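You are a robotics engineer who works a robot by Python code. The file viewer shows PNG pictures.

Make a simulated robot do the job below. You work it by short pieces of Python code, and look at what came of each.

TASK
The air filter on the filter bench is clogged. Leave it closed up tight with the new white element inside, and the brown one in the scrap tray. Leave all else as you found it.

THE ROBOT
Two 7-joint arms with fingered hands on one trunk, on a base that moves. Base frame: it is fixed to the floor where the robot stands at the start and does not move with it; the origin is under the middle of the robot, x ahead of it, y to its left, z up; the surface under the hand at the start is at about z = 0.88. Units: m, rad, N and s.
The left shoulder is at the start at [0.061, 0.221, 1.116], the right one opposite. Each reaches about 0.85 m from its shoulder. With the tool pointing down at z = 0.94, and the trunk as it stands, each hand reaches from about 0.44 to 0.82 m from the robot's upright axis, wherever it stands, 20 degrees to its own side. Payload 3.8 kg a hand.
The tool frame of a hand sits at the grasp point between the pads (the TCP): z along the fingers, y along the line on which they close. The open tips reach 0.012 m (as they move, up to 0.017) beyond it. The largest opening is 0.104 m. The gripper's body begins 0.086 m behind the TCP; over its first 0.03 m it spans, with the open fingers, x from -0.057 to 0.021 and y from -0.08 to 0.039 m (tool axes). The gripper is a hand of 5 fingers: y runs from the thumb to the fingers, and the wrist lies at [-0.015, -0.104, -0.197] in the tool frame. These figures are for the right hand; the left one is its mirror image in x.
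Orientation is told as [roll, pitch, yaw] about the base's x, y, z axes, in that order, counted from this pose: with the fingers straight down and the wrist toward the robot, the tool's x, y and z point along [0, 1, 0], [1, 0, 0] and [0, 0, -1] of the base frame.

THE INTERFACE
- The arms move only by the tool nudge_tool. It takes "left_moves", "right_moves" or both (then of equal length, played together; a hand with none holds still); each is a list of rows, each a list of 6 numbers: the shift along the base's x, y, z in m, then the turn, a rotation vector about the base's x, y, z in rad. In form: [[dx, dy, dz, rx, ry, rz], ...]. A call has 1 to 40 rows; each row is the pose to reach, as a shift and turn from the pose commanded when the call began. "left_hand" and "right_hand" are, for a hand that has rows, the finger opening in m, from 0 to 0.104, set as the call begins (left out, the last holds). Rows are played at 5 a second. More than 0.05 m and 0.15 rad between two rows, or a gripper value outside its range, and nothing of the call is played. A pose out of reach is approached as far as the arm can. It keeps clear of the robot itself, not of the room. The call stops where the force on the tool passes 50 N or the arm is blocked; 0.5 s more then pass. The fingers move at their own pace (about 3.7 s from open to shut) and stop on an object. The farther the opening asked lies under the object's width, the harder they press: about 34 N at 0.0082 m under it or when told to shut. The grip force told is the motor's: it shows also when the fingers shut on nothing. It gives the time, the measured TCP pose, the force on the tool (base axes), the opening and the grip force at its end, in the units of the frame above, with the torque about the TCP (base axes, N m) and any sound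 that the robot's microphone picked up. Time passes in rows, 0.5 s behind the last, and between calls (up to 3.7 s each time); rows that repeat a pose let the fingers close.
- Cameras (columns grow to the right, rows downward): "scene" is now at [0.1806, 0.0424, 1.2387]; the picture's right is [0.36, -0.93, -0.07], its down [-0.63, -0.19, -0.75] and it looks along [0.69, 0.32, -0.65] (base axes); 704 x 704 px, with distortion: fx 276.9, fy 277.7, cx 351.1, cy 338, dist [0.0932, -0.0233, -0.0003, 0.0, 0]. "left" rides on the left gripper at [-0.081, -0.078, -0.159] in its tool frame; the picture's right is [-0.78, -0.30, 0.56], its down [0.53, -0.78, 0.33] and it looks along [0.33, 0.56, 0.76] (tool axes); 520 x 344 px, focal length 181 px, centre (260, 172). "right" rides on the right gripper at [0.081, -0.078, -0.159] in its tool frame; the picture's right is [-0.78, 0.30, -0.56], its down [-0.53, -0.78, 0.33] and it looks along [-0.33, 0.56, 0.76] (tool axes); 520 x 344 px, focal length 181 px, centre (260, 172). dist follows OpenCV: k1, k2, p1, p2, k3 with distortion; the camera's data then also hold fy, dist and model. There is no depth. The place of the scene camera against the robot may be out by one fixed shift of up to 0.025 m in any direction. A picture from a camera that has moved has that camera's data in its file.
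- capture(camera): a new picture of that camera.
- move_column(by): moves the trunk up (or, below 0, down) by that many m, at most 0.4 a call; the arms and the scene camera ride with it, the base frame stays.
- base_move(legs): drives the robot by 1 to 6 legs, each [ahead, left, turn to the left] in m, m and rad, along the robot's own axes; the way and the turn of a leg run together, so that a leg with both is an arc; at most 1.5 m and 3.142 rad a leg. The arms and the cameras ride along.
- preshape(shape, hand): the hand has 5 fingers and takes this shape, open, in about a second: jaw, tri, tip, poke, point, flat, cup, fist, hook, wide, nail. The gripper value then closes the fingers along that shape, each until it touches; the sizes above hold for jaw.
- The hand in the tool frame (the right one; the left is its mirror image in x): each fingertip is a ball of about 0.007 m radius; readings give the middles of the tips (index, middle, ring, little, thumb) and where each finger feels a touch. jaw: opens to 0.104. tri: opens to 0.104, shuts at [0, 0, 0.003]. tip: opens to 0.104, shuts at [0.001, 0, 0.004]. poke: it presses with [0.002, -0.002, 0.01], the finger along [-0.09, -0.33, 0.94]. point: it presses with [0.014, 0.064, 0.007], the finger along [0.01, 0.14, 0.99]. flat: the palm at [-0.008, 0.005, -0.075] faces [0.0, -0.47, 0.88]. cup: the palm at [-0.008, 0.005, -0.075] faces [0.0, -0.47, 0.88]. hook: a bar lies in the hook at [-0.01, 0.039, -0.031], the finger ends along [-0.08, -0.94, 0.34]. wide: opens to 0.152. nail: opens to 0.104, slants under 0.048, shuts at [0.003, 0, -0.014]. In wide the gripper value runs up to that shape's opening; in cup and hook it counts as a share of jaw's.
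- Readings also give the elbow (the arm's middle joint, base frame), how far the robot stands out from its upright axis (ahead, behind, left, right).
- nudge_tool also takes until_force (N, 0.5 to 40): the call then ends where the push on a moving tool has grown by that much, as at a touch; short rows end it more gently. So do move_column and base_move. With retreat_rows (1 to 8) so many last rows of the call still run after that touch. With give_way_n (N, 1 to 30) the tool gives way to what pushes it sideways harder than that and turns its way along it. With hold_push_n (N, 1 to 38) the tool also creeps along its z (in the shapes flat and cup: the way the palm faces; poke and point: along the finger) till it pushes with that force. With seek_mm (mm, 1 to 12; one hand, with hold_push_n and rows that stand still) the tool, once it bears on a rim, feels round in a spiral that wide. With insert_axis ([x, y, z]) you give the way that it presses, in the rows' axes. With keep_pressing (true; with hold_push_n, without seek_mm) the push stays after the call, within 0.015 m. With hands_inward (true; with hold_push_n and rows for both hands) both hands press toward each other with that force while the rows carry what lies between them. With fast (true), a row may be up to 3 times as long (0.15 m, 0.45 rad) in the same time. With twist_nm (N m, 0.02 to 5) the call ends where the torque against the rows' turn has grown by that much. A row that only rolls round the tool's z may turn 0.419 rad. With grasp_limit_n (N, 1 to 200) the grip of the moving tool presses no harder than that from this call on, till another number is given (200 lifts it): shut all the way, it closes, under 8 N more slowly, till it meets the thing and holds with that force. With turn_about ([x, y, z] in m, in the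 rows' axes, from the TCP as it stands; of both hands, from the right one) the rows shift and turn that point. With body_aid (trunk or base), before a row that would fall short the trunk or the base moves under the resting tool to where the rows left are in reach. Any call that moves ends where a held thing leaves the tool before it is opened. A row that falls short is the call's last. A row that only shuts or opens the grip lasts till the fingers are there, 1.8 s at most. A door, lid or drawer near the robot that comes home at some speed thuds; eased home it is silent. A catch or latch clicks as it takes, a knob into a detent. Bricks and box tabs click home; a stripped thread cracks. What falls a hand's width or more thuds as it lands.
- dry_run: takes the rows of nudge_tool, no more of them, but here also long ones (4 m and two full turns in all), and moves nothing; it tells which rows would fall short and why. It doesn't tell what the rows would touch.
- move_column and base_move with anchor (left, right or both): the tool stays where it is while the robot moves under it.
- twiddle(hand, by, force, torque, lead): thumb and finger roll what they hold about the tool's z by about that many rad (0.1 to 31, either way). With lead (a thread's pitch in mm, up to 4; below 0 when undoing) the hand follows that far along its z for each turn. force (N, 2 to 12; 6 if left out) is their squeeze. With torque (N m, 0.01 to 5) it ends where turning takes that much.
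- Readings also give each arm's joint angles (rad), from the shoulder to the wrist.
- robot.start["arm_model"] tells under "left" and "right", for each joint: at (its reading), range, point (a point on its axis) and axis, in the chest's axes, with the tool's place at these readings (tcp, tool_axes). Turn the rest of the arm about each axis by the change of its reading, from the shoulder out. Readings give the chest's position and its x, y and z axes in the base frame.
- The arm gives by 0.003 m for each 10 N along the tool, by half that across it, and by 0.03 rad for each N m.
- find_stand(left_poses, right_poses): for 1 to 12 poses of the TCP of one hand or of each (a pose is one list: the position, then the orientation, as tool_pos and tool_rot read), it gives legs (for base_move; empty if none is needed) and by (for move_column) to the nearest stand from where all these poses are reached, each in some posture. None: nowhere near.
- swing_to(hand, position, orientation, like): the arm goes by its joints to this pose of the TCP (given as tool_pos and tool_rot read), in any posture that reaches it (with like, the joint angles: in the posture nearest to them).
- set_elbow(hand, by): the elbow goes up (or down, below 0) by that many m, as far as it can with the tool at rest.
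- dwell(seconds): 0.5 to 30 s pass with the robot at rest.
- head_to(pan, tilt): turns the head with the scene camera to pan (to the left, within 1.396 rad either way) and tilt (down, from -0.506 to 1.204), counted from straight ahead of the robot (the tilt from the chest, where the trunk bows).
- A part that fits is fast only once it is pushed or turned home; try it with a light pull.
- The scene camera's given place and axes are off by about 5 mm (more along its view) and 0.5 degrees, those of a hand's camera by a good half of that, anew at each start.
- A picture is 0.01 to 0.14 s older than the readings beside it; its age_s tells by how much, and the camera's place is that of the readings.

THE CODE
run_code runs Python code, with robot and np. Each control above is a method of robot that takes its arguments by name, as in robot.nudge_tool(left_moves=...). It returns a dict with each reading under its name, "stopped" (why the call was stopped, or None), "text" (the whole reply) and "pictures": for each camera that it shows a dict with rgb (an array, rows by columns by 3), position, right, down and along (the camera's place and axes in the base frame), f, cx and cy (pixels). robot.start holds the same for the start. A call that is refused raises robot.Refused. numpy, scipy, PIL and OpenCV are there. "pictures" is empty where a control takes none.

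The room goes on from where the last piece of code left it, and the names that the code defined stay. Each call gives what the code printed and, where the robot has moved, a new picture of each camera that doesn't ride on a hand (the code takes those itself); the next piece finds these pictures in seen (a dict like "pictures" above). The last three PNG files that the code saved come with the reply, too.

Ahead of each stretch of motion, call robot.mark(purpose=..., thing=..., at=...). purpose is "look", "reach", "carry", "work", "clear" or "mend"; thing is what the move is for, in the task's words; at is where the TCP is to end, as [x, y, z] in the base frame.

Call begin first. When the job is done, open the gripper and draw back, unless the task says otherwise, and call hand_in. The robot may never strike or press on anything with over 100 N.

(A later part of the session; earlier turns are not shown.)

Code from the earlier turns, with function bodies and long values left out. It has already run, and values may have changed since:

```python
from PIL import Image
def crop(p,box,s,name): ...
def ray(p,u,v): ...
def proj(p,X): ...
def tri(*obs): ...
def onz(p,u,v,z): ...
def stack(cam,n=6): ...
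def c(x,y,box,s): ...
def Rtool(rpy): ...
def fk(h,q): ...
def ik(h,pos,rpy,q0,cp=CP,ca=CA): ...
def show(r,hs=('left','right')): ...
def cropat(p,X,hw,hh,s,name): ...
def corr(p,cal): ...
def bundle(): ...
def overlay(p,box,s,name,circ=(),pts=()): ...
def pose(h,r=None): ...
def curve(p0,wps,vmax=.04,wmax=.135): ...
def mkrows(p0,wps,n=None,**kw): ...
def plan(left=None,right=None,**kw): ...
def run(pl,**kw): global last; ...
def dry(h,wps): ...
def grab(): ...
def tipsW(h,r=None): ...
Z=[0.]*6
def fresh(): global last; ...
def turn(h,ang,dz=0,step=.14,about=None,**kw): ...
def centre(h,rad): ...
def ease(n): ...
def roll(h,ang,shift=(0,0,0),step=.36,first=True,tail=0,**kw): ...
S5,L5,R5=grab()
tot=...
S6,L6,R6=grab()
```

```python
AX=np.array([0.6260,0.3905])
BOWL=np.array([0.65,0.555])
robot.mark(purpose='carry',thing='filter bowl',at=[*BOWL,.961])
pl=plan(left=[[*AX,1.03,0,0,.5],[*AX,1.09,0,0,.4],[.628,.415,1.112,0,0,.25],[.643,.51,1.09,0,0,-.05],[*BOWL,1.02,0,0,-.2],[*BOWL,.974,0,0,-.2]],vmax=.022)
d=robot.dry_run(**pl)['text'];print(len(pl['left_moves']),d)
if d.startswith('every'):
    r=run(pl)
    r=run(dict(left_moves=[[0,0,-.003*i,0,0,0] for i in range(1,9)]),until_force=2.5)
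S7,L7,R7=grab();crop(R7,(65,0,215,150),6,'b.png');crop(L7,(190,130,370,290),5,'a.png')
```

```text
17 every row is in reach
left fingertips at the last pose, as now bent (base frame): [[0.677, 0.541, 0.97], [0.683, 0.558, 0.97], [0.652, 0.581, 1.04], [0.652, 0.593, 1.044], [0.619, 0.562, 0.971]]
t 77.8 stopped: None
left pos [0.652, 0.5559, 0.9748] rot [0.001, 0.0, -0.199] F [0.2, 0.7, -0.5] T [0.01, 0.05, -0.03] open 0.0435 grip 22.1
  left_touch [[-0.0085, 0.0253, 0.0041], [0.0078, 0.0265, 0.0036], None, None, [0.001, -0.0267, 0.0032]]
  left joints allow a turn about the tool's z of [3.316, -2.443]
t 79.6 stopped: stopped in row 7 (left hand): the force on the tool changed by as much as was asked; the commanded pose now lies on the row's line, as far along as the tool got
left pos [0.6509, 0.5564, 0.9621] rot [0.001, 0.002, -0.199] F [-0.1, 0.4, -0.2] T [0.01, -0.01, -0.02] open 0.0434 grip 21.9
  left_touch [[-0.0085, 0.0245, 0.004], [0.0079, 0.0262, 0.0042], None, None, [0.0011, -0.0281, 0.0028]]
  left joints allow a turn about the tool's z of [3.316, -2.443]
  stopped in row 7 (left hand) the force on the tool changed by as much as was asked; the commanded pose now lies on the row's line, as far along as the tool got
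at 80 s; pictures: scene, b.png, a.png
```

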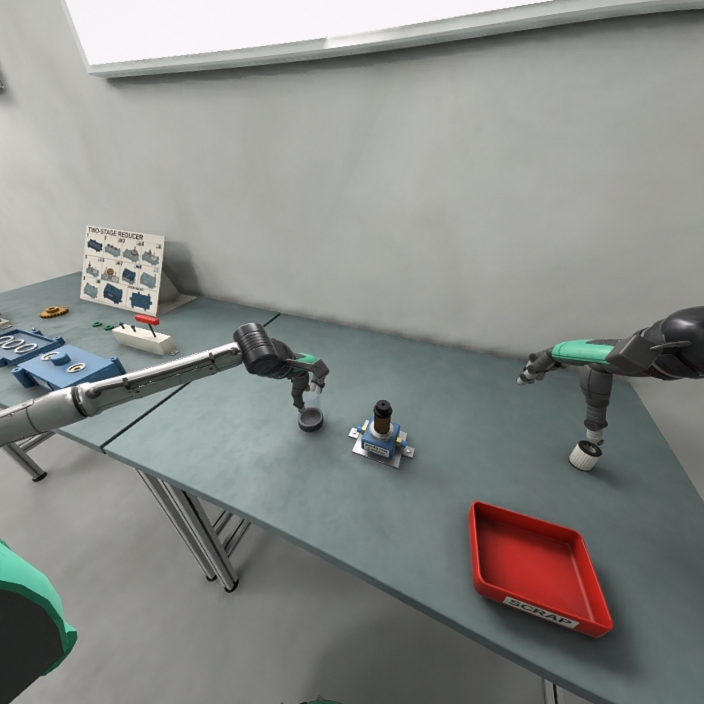

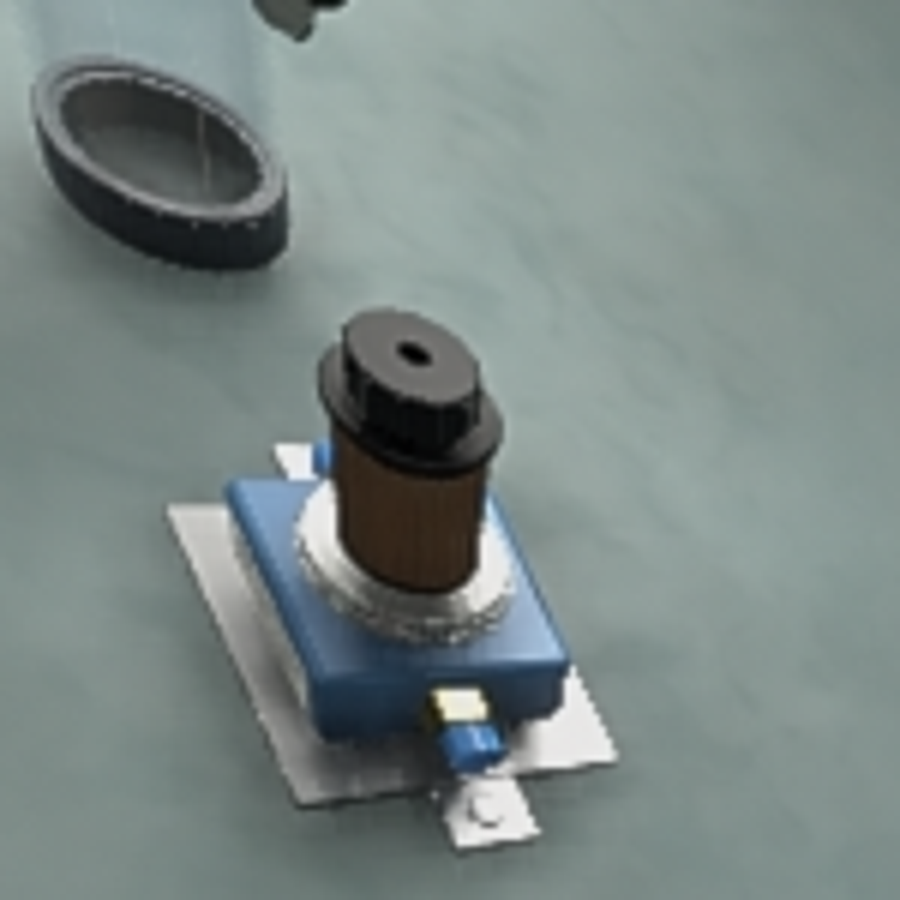

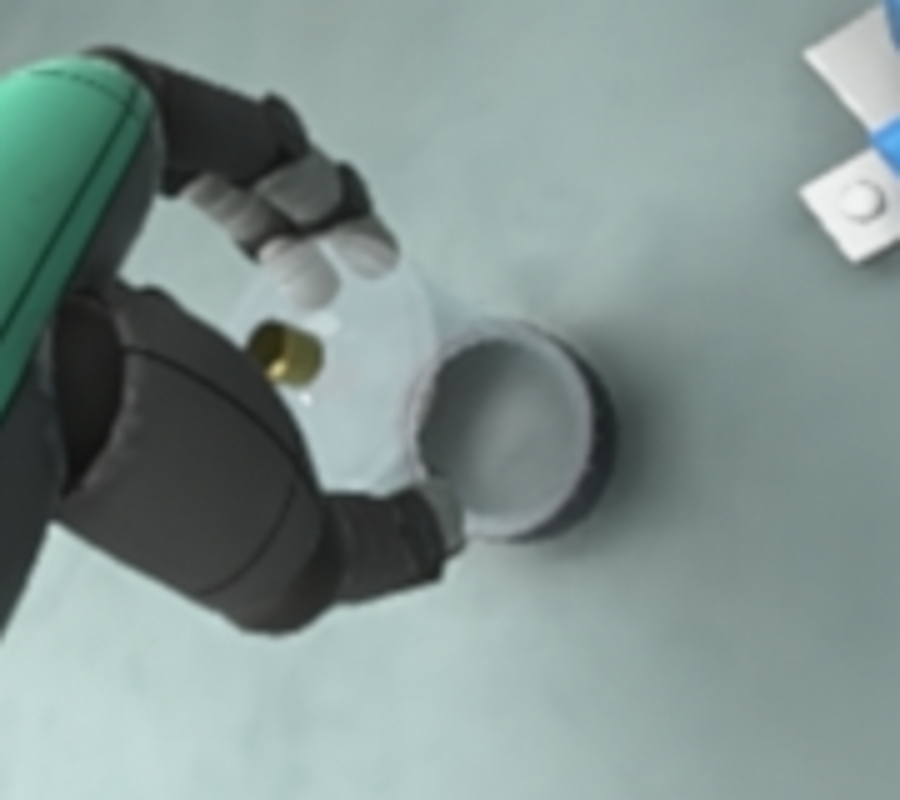

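```python
BOWLP=pose('left').copy()
robot.mark(purpose='clear',thing='filter bowl',at=[*BOWLP[:2],1.03])
r=run(dict(left_moves=[Z]),left_hand=.068)
robot.mark(purpose='reach',thing='element nut',at=[*AX,.994])
pl=plan(left=[[*BOWLP[:2],1.005,0,0,-.2],[.646,.52,1.035,0,0,-.4],[*AX,1.028,0,0,-1.0]],vmax=.03)
r=run(pl)
last=robot.preshape(shape='tip',hand='left');show(last,['left']);print(last['left_fingertips'])
S8,L8,R8=grab()
circ=[(*AX,.998,.0135),(*AX,.982,.0135),(*AX,.981,.0187),(*AX,.931,.024)]
overlay(R7,(100,45,170,125),12,'a.png',circ);overlay(L8,(210,140,370,290),6,'b.png',circ);overlay(S7,(355,390,410,455),14,'c.png',circ)
```

```text
t 81.1 stopped: None
left pos [0.6504, 0.5563, 0.9618] rot [0.001, 0.0, -0.199] F [-0.8, 0.2, -0.2] T [-0.04, 0.01, -0.02] open 0.0681 grip 0.1
  left_mean force [0.2, -0.23, -0.02]
  right_mean force [-0.26, 0.11, 0.33]
  left joints allow a turn about the tool's z of [3.316, -2.443]
t 83.3 stopped: None
left pos [0.6274, 0.3904, 1.0281] rot [0.003, 0.002, -1.002] F [-0.6, -0.2, 0.2] T [0.01, -0.01, -0.02] open 0.0681 grip 0.1
  left joints allow a turn about the tool's z of [2.793, -2.967]
t 84.2 stopped: None
left pos [0.6265, 0.3904, 1.0287] rot [0.002, -0.001, -1.0] F [0.3, 0.3, -1.0] T [-0.02, 0.01, -0.05] open 0.0978 grip 0.1
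[[-0.0007, 0.0584, 0.0019], [0.0094, -0.003, -0.0411], [0.0238, -0.0067, -0.0549], [0.0373, -0.0092, -0.0621], [0.0002, -0.0589, 0.0026]]
at 85 s; pictures: scene, a.png, b.png, c.png
```

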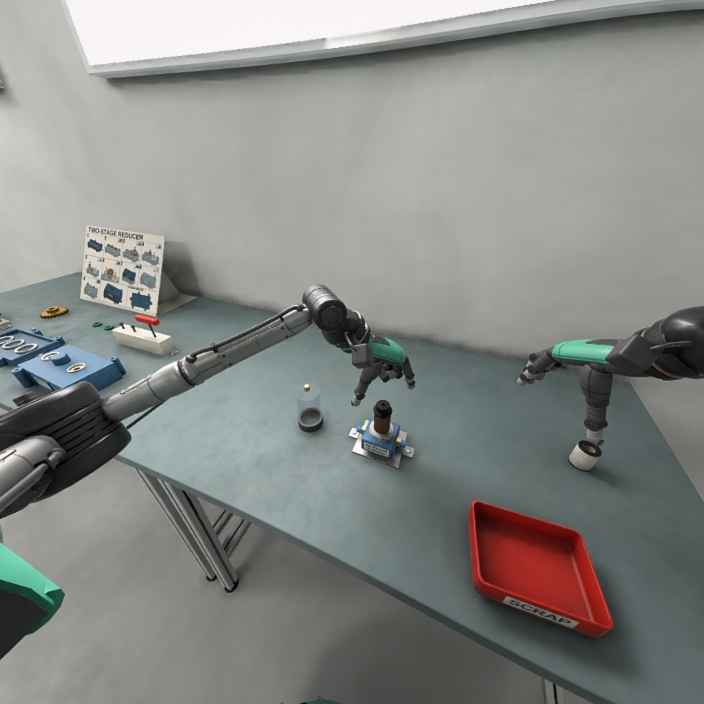

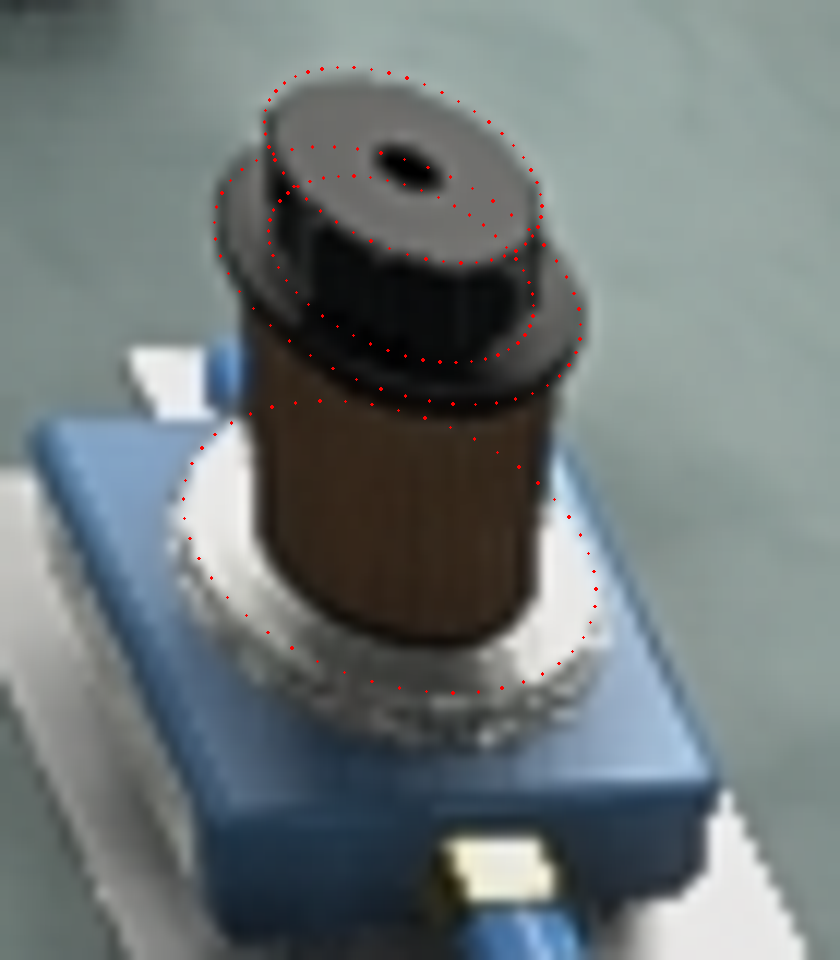

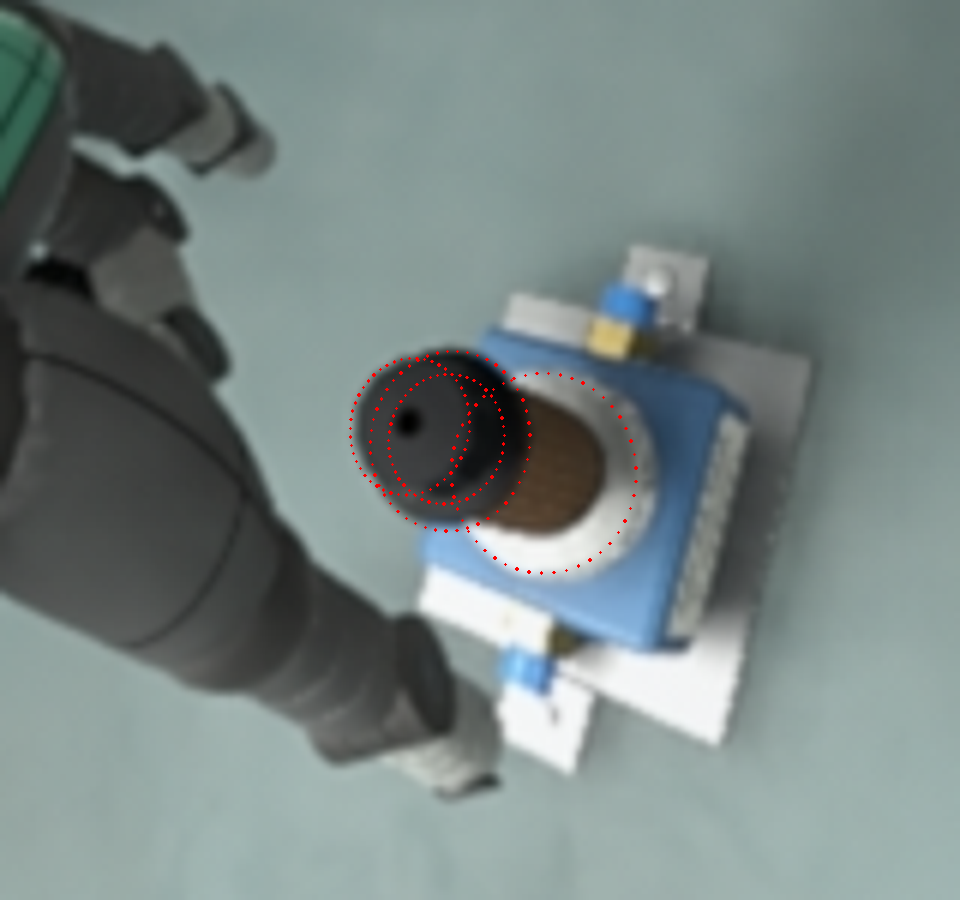

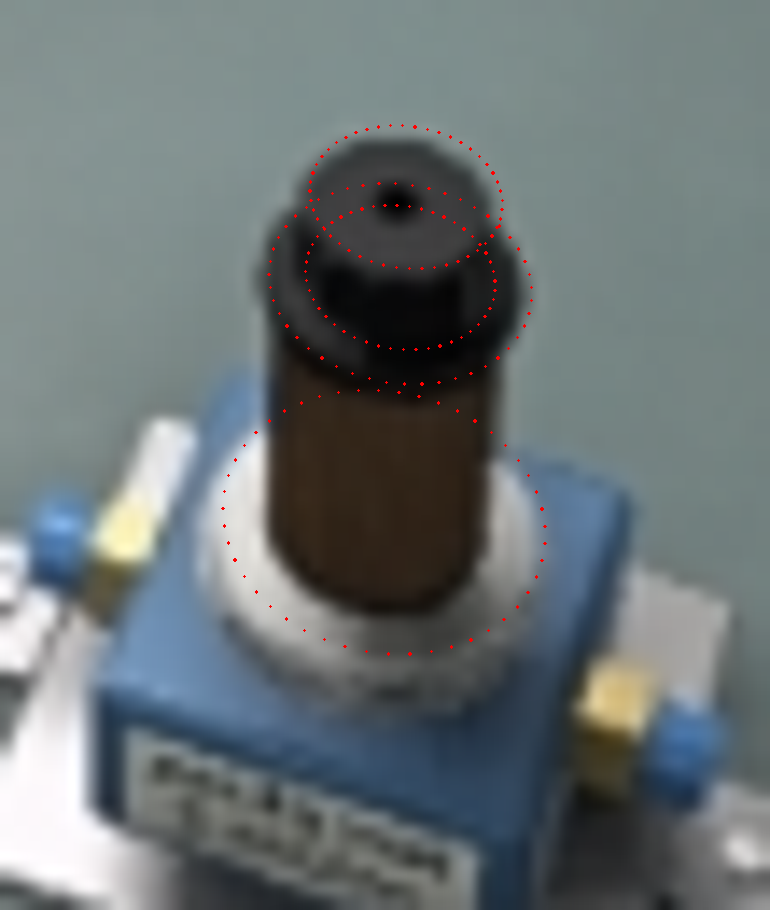

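```python
AX=np.array([0.6263,0.3906])
r=run(plan(left=[[*AX,.9952,0,0,-1.0]],vmax=.0045),left_hand=.038);print(r['left_fingertips'])
S9,L9,R9=grab()
crop(R9,(95,25,175,115),11,'a.png');crop(L9,(220,150,340,260),7,'b.png')
```

```text
t 86.7 stopped: None
left pos [0.6261, 0.3906, 0.9935] rot [0.002, -0.001, -1.0] F [0.1, -0.1, -0.1] T [0.0, 0.01, 0.01] open 0.0348 grip 0.1
  left joints allow a turn about the tool's z of [2.793, -2.967]
[[0.0001, 0.0253, 0.0041], [0.0087, -0.0042, -0.0468], [0.0238, -0.0067, -0.0549], [0.0355, -0.008, -0.0619], [-0.0004, -0.0251, 0.0031]]
at 87 s; pictures: scene, a.png, b.png
```

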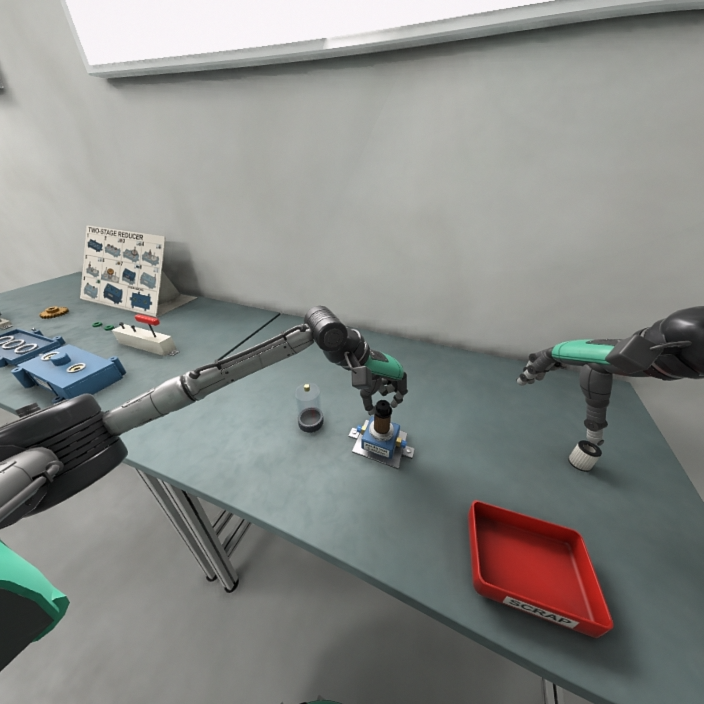

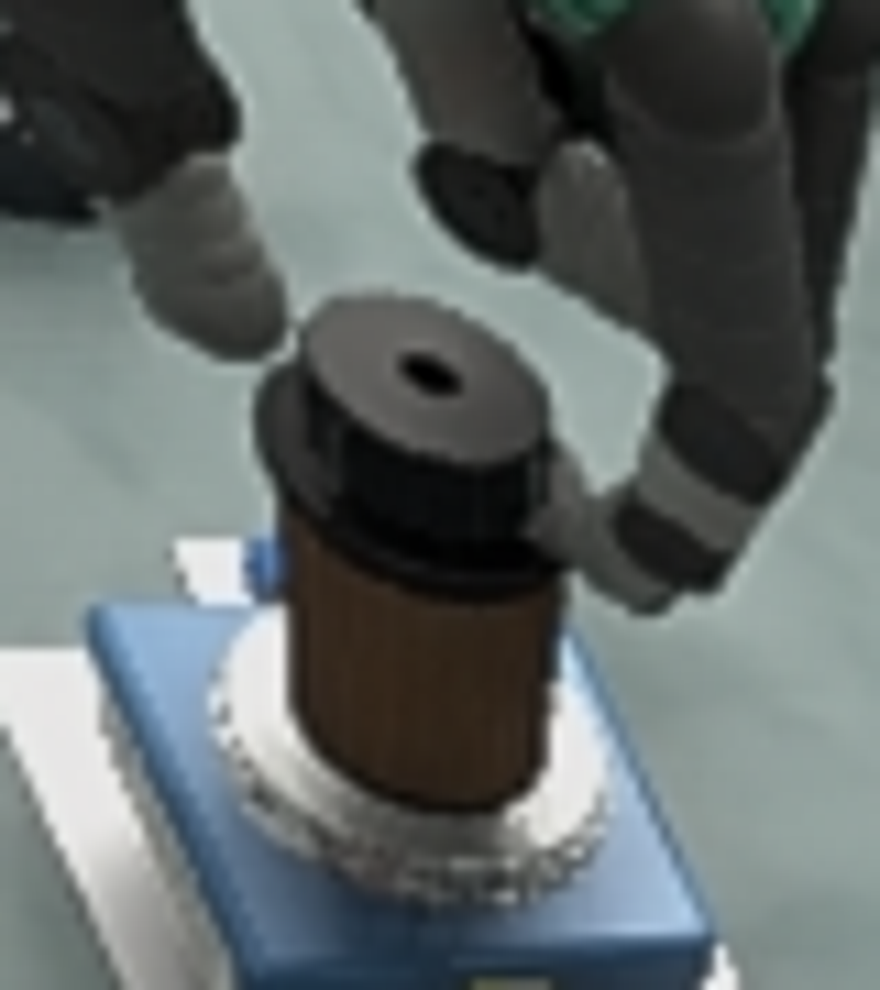

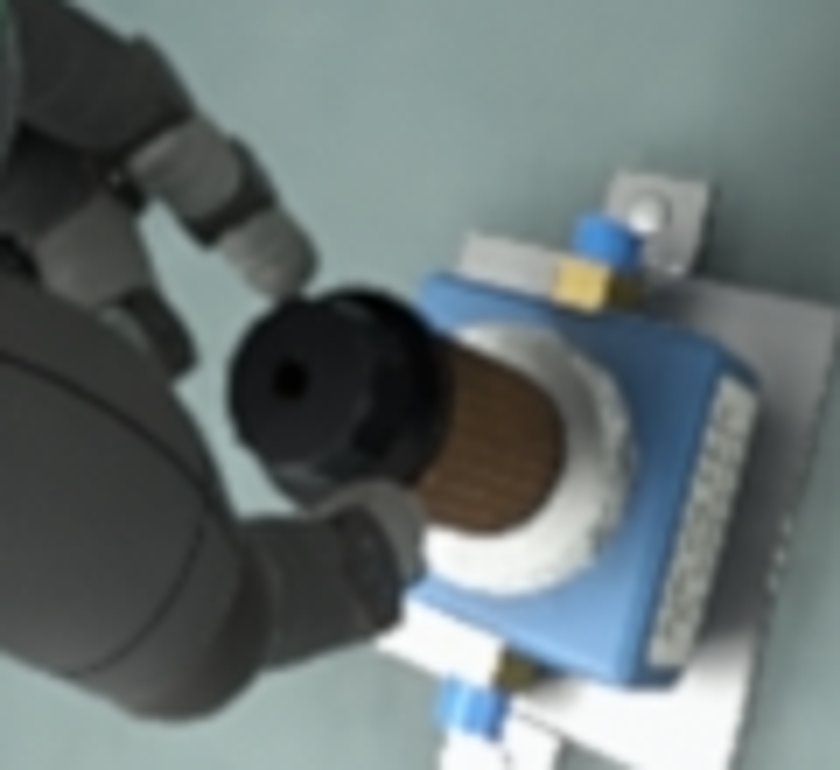

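```python
robot.mark(purpose='work',thing='element nut',at=[*AX,1.0])
last=r=robot.twiddle(hand='left',by=-8,force=10,torque=0.5,lead=-1.0)
show(r,['left']);print(r['left_fingertips'])
S10,L10,R10=grab()
crop(R10,(95,25,175,115),11,'a.png');crop(L10,(220,150,340,260),7,'b.png')
```

```text
t 128.6 stopped: None
left pos [0.6266, 0.3904, 0.9957] rot [-0.005, -0.008, -2.423] F [0.0, 0.4, 0.3] T [0.02, 0.02, -0.03] open 0.0305 grip 0.1
  left_mean force [-0.35, 0.15, 0.01]
  right_mean force [-0.07, 0.2, 0.06]
  fingers rolled -7.994
  strokes 5
[[-0.0006, 0.0225, 0.004], [0.0093, -0.0044, -0.0488], [0.0258, -0.007, -0.057], [0.0357, -0.008, -0.0624], [0.0003, -0.0238, 0.0033]]
at 129 s; pictures: scene, a.png, b.png
```

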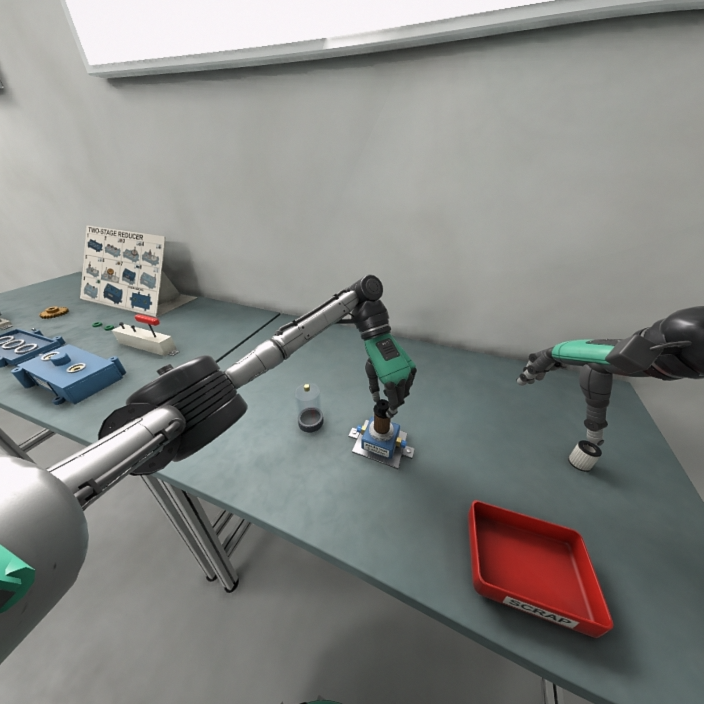

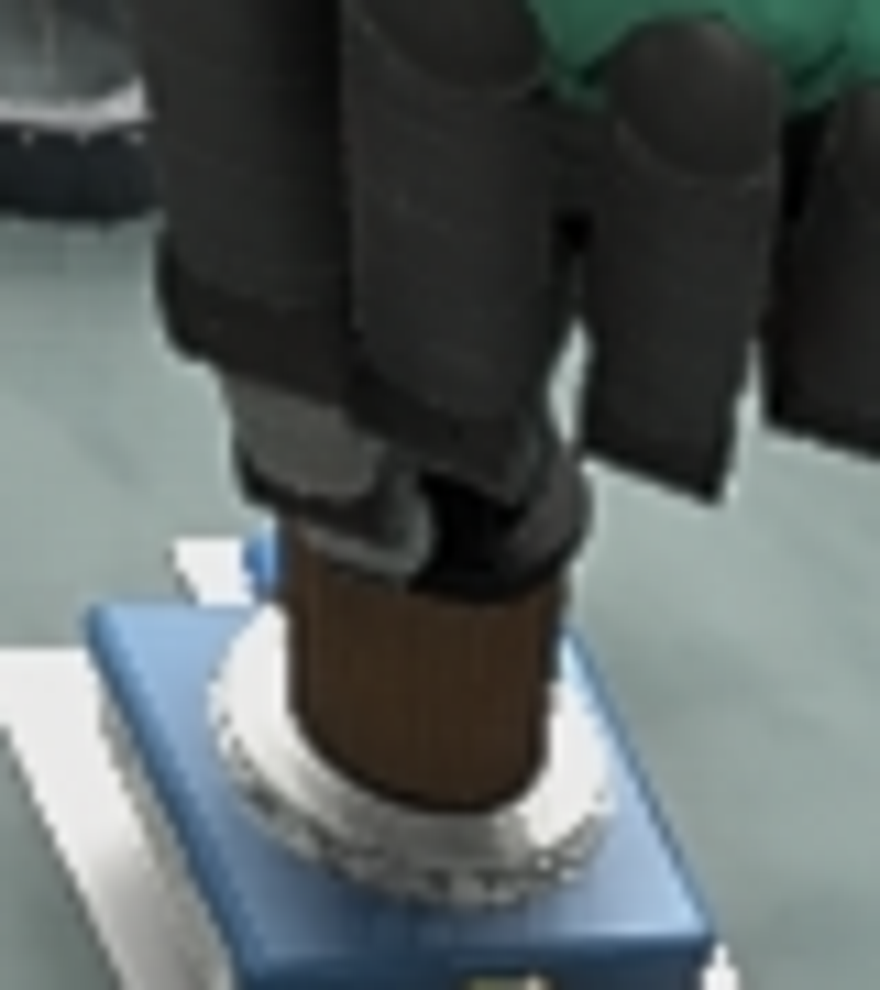

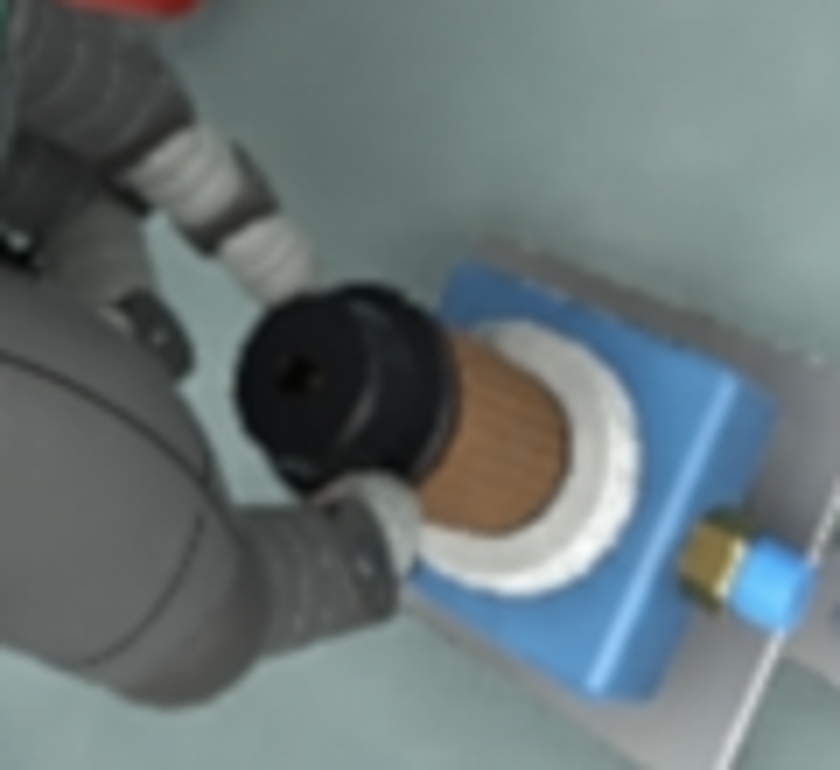

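```python
print(r['text'])
def side(ps,box,s,name,g=0.6):
    ims=[np.asarray(Image.fromarray(p['rgb']).crop(box).resize(((box[2]-box[0])*s,(box[3]-box[1])*s),Image.BICUBIC)) for p in ps]
    Image.fromarray((255*(np.hstack(ims)/255.)**g).astype(np.uint8)).save(name)
R10=stack('right',10);R10['cam']='right'
side([R7,R10],(115,55,155,110),14,'a.png')
side([S7,S10],(368,395,400,440),16,'b.png')
side([L9,L10],(245,180,305,235),10,'c.png')
for p in (R7,R9,R10): print(np.asarray(p['rgb'],float)[74:86,135:141,0].mean(1).round(0))
```

```text
t: 128.6
left_tool_pos: [0.6266, 0.3904, 0.9957]
left_tool_rot: [-0.005, -0.008, -2.423]
left_force: [0.0, 0.4, 0.3]
left_mean force: [-0.35, 0.15, 0.01]
left_ft_torque: [0.02, 0.02, -0.03]
left_opening: 0.0305
left_grasp_force: 0.1
left_shape: tip
left_fingertips: [[-0.0006, 0.0225, 0.004], [0.0093, -0.0044, -0.0488], [0.0258, -0.007, -0.057], [0.0357, -0.008, -0.0624], [0.0003, -0.0238, 0.0033]]
left_joint angles: [1.093, 0.4, -0.817, 1.044, 1.55, -1.868, -1.674]
left_elbow: [0.4309, 0.6094, 1.1577]
right_tool_pos: [0.6015, 0.1312, 1.0801]
right_tool_rot: [0.0, 0.004, 0.448]
right_force: [0.7, -0.3, 0.1]
right_mean force: [-0.07, 0.2, 0.06]
right_ft_torque: [0.01, -0.02, 0.03]
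right_opening: 0.1036
right_grasp_force: 0.1
right_shape: jaw
right_fingertips: [[0.0054, 0.0579, 0.0029], [-0.0106, 0.0593, 0.004], [-0.0272, 0.0584, -0.0001], [-0.0429, 0.0565, -0.0187], [0.0004, -0.0587, 0.0015]]
right_joint angles: [1.351, 0.888, -1.246, 1.799, -1.855, 1.105, -2.878]
right_elbow: [0.2436, -0.1097, 1.2349]
trunk travel left (down, up): [-0.346, 0.111]
robot x, y, heading: [0.1045, 0.3542, -0.189]
stands out: [0.64, 0.361, 0.393, 0.504]
chest position: [0.0885, 0.3572, 1.274]
chest axes: [[0.9815, -0.1882, -0.034], [0.1883, 0.9821, 0.0], [0.0334, -0.0064, 0.9994]]
head pan, tilt: [0.379, 0.548]
fingers rolled: -7.994
strokes: 5
[13. 15. 13. 25. 11. 20. 53. 52. 53. 52. 52. 52.]
[ 3.  3.  4. 17. 10. 18. 46. 46. 46. 46. 47. 46.]
[ 8.  8.  7. 12. 10. 21. 50. 52. 52. 52. 52. 54.]
at 129 s; pictures: a.png, b.png, c.png
```

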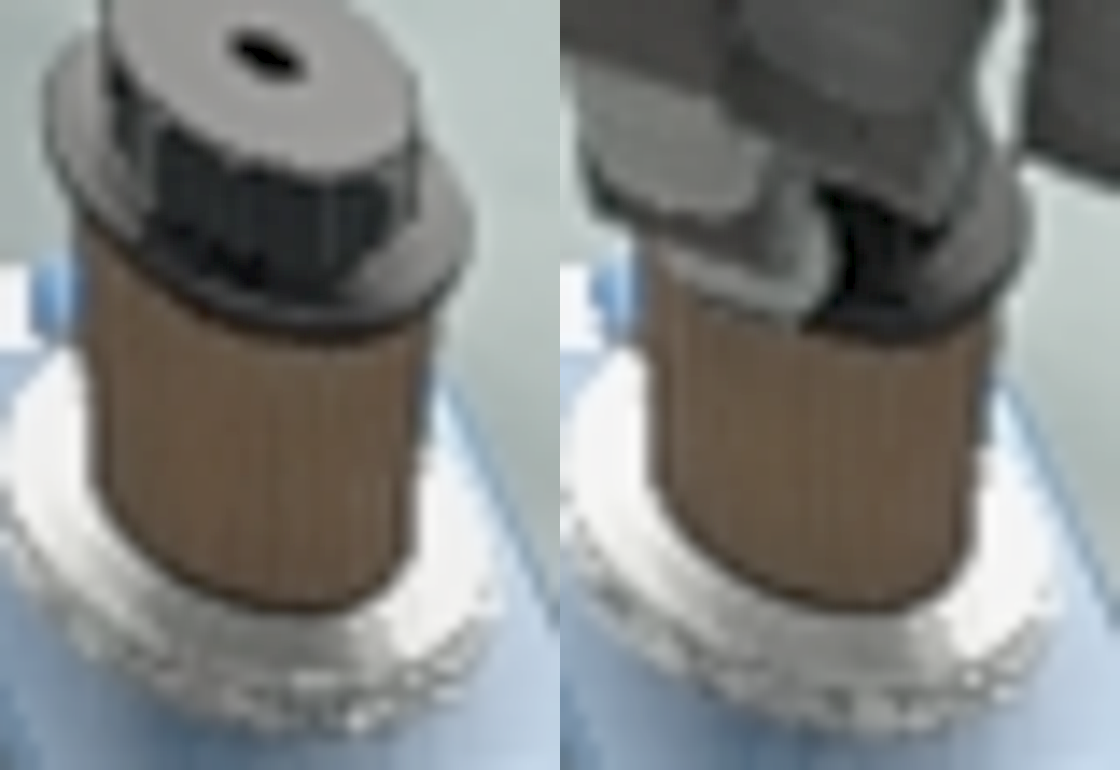

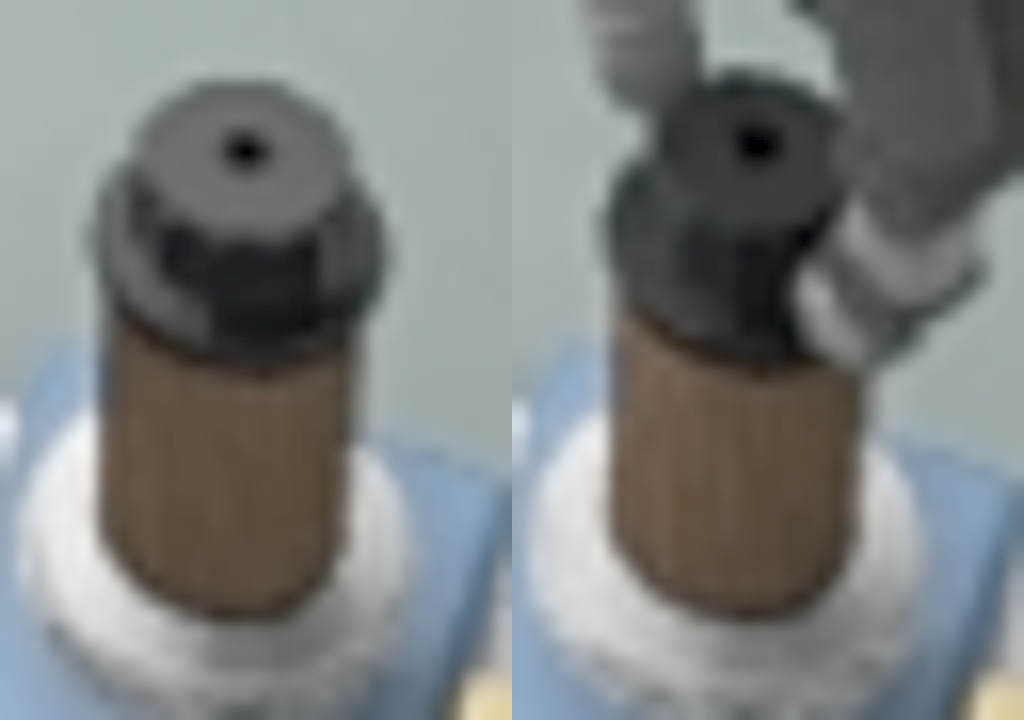

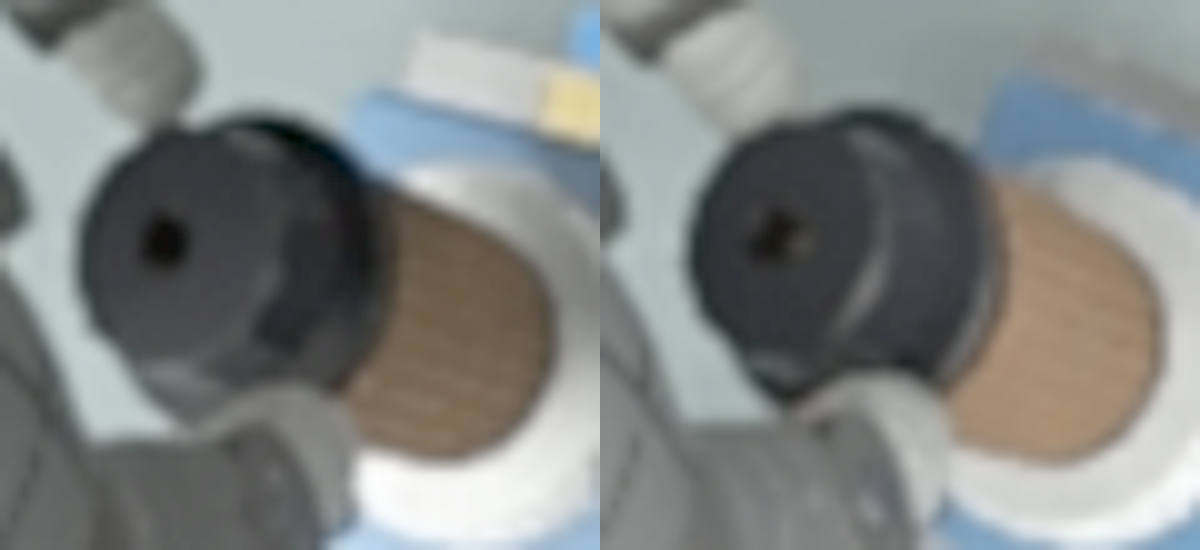

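```python
last=r=robot.twiddle(hand='left',by=-6,force=7,lead=-1.0)
show(r,['left']);print(r['left_fingertips'])
S11,L11,R11=grab()
side([R10,R11],(115,45,155,110),12,'a.png')
side([S10,S11],(368,395,400,440),16,'b.png')
side([L10,L11],(245,180,305,235),9,'c.png')
```

```text
t 160.4 stopped: None
left pos [0.6268, 0.3888, 0.9978] rot [-0.008, -0.013, -2.709] F [-0.8, -0.4, -0.1] T [0.03, 0.02, -0.01] open 0.0288 grip 0.1
  left_mean force [-0.46, 0.62, -0.49]
  right_mean force [-0.04, 0.14, 0.1]
  fingers rolled -6.004
  strokes 4
[[-0.0006, 0.0225, 0.004], [0.0089, -0.0032, -0.0516], [0.023, -0.0075, -0.0585], [0.0366, -0.0091, -0.0638], [-0.0009, -0.0232, 0.0036]]
at 160 s; pictures: scene, a.png, b.png, c.png
```

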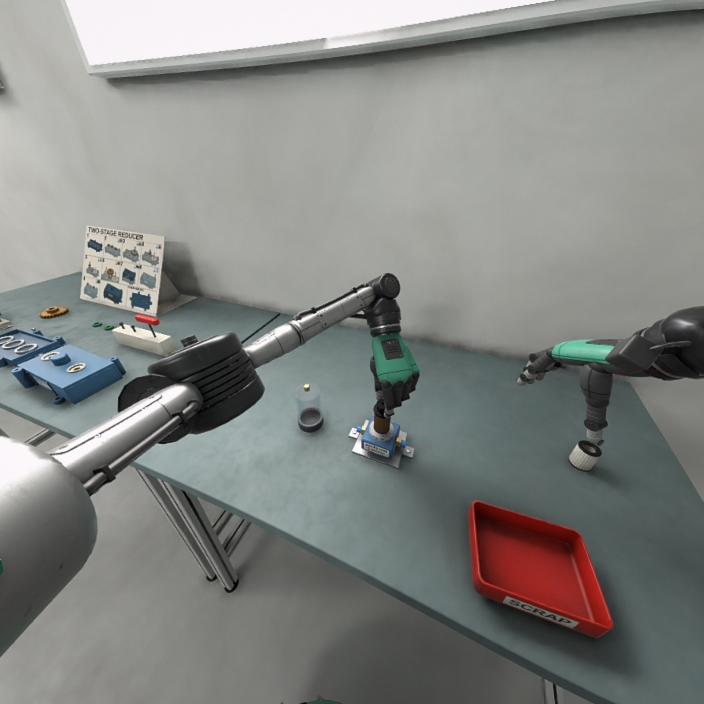

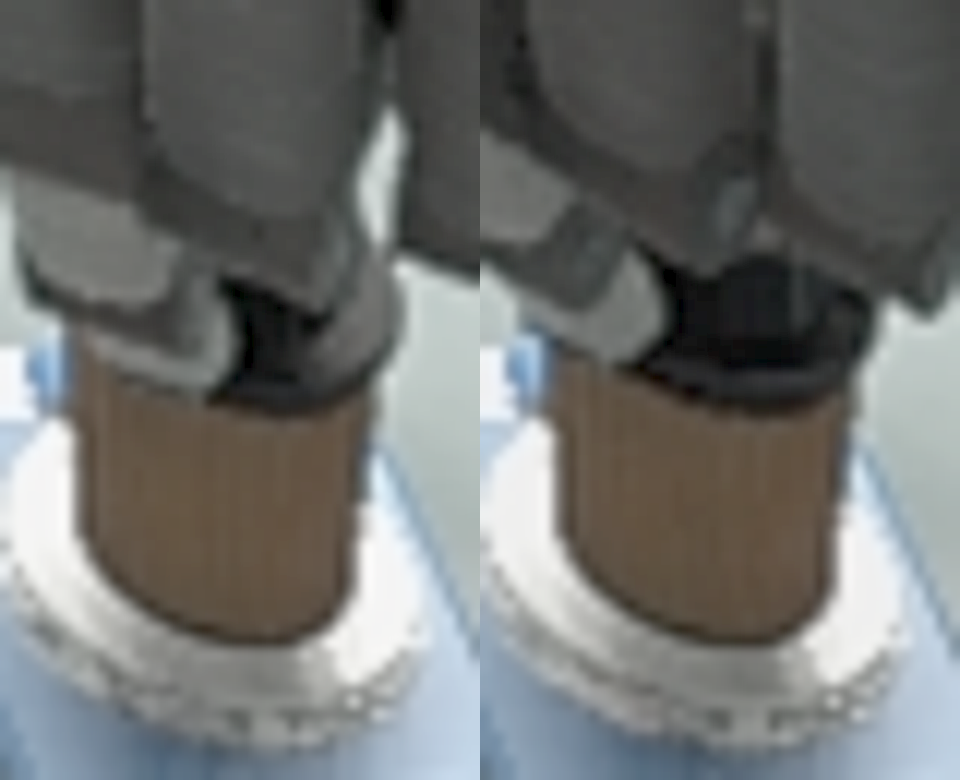

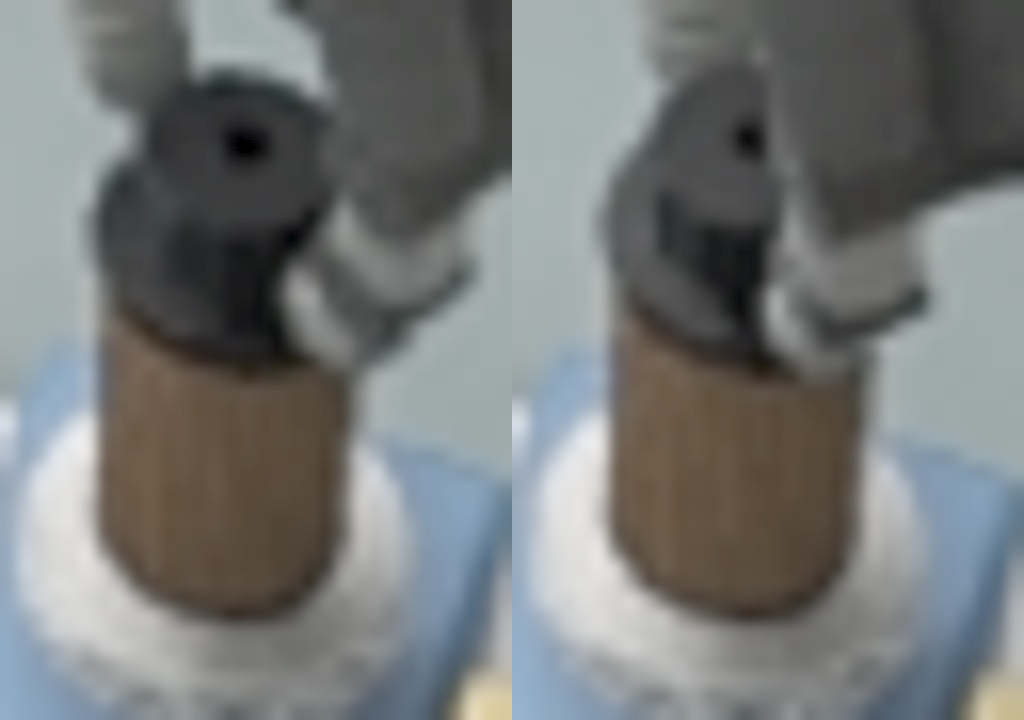

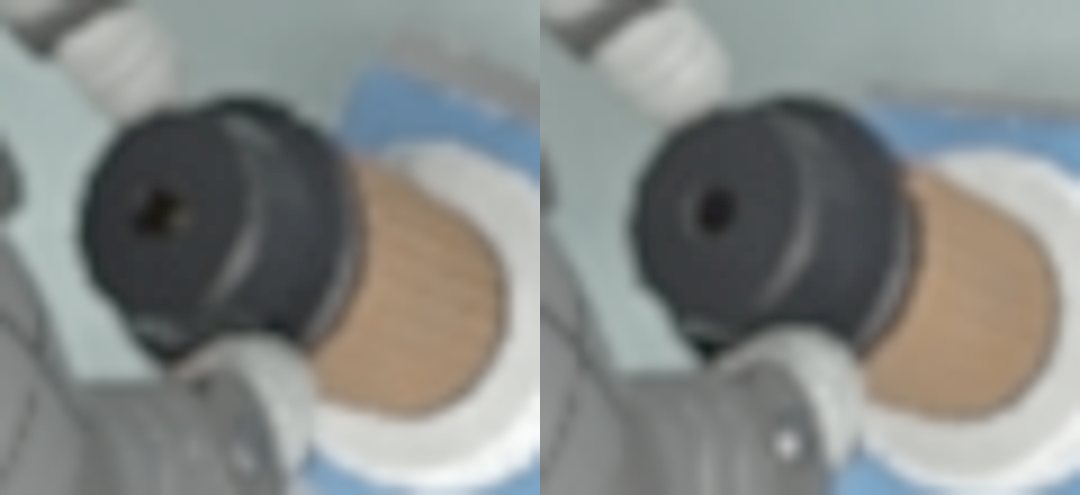

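```python
totn=14
r=run(dict(left_moves=[[-.0004,.0014,-.001,.003,-.008,0]]),left_hand=0.,grasp_limit_n=12)
z0=pose('left')[2]
r=roll('left',3.1,shift=(0,0,.0025),step=.28,first=False);totn+=3.1
print(totn,'rise',pose('left')[2]-z0)
S12,L12,R12=grab()
side([R7,R12],(115,40,160,110),11,'a.png')
side([L11,L12],(245,180,305,235),9,'c.png')
```

```text
t 161.1 stopped: None
left pos [0.627, 0.3914, 0.996] rot [-0.007, -0.004, -2.705] F [-1.6, -0.9, 0.7] T [0.02, 0.01, -0.05] open 0.0216 grip 11.5
  left_touch [[0.0001, 0.0156, 0.0057], None, None, None, [0.0005, -0.0123, 0.0022]]
  left joints allow a turn about the tool's z of [1.047, -4.712]
t 164.0 stopped: None
left pos [0.6268, 0.391, 0.9979] rot [-0.015, -0.006, 0.402] F [-1.8, -0.9, -3.3] T [-0.04, 0.0, -0.01] open 0.0206 grip 11.8
  left_touch [[-0.0008, 0.0127, 0.0036], None, None, None, [0.0, -0.0133, 0.0032]]
  left joints allow a turn about the tool's z of [4.189, -1.571]
17.1 rise 0.0019000000000000128
at 164 s; pictures: scene, a.png, c.png
```

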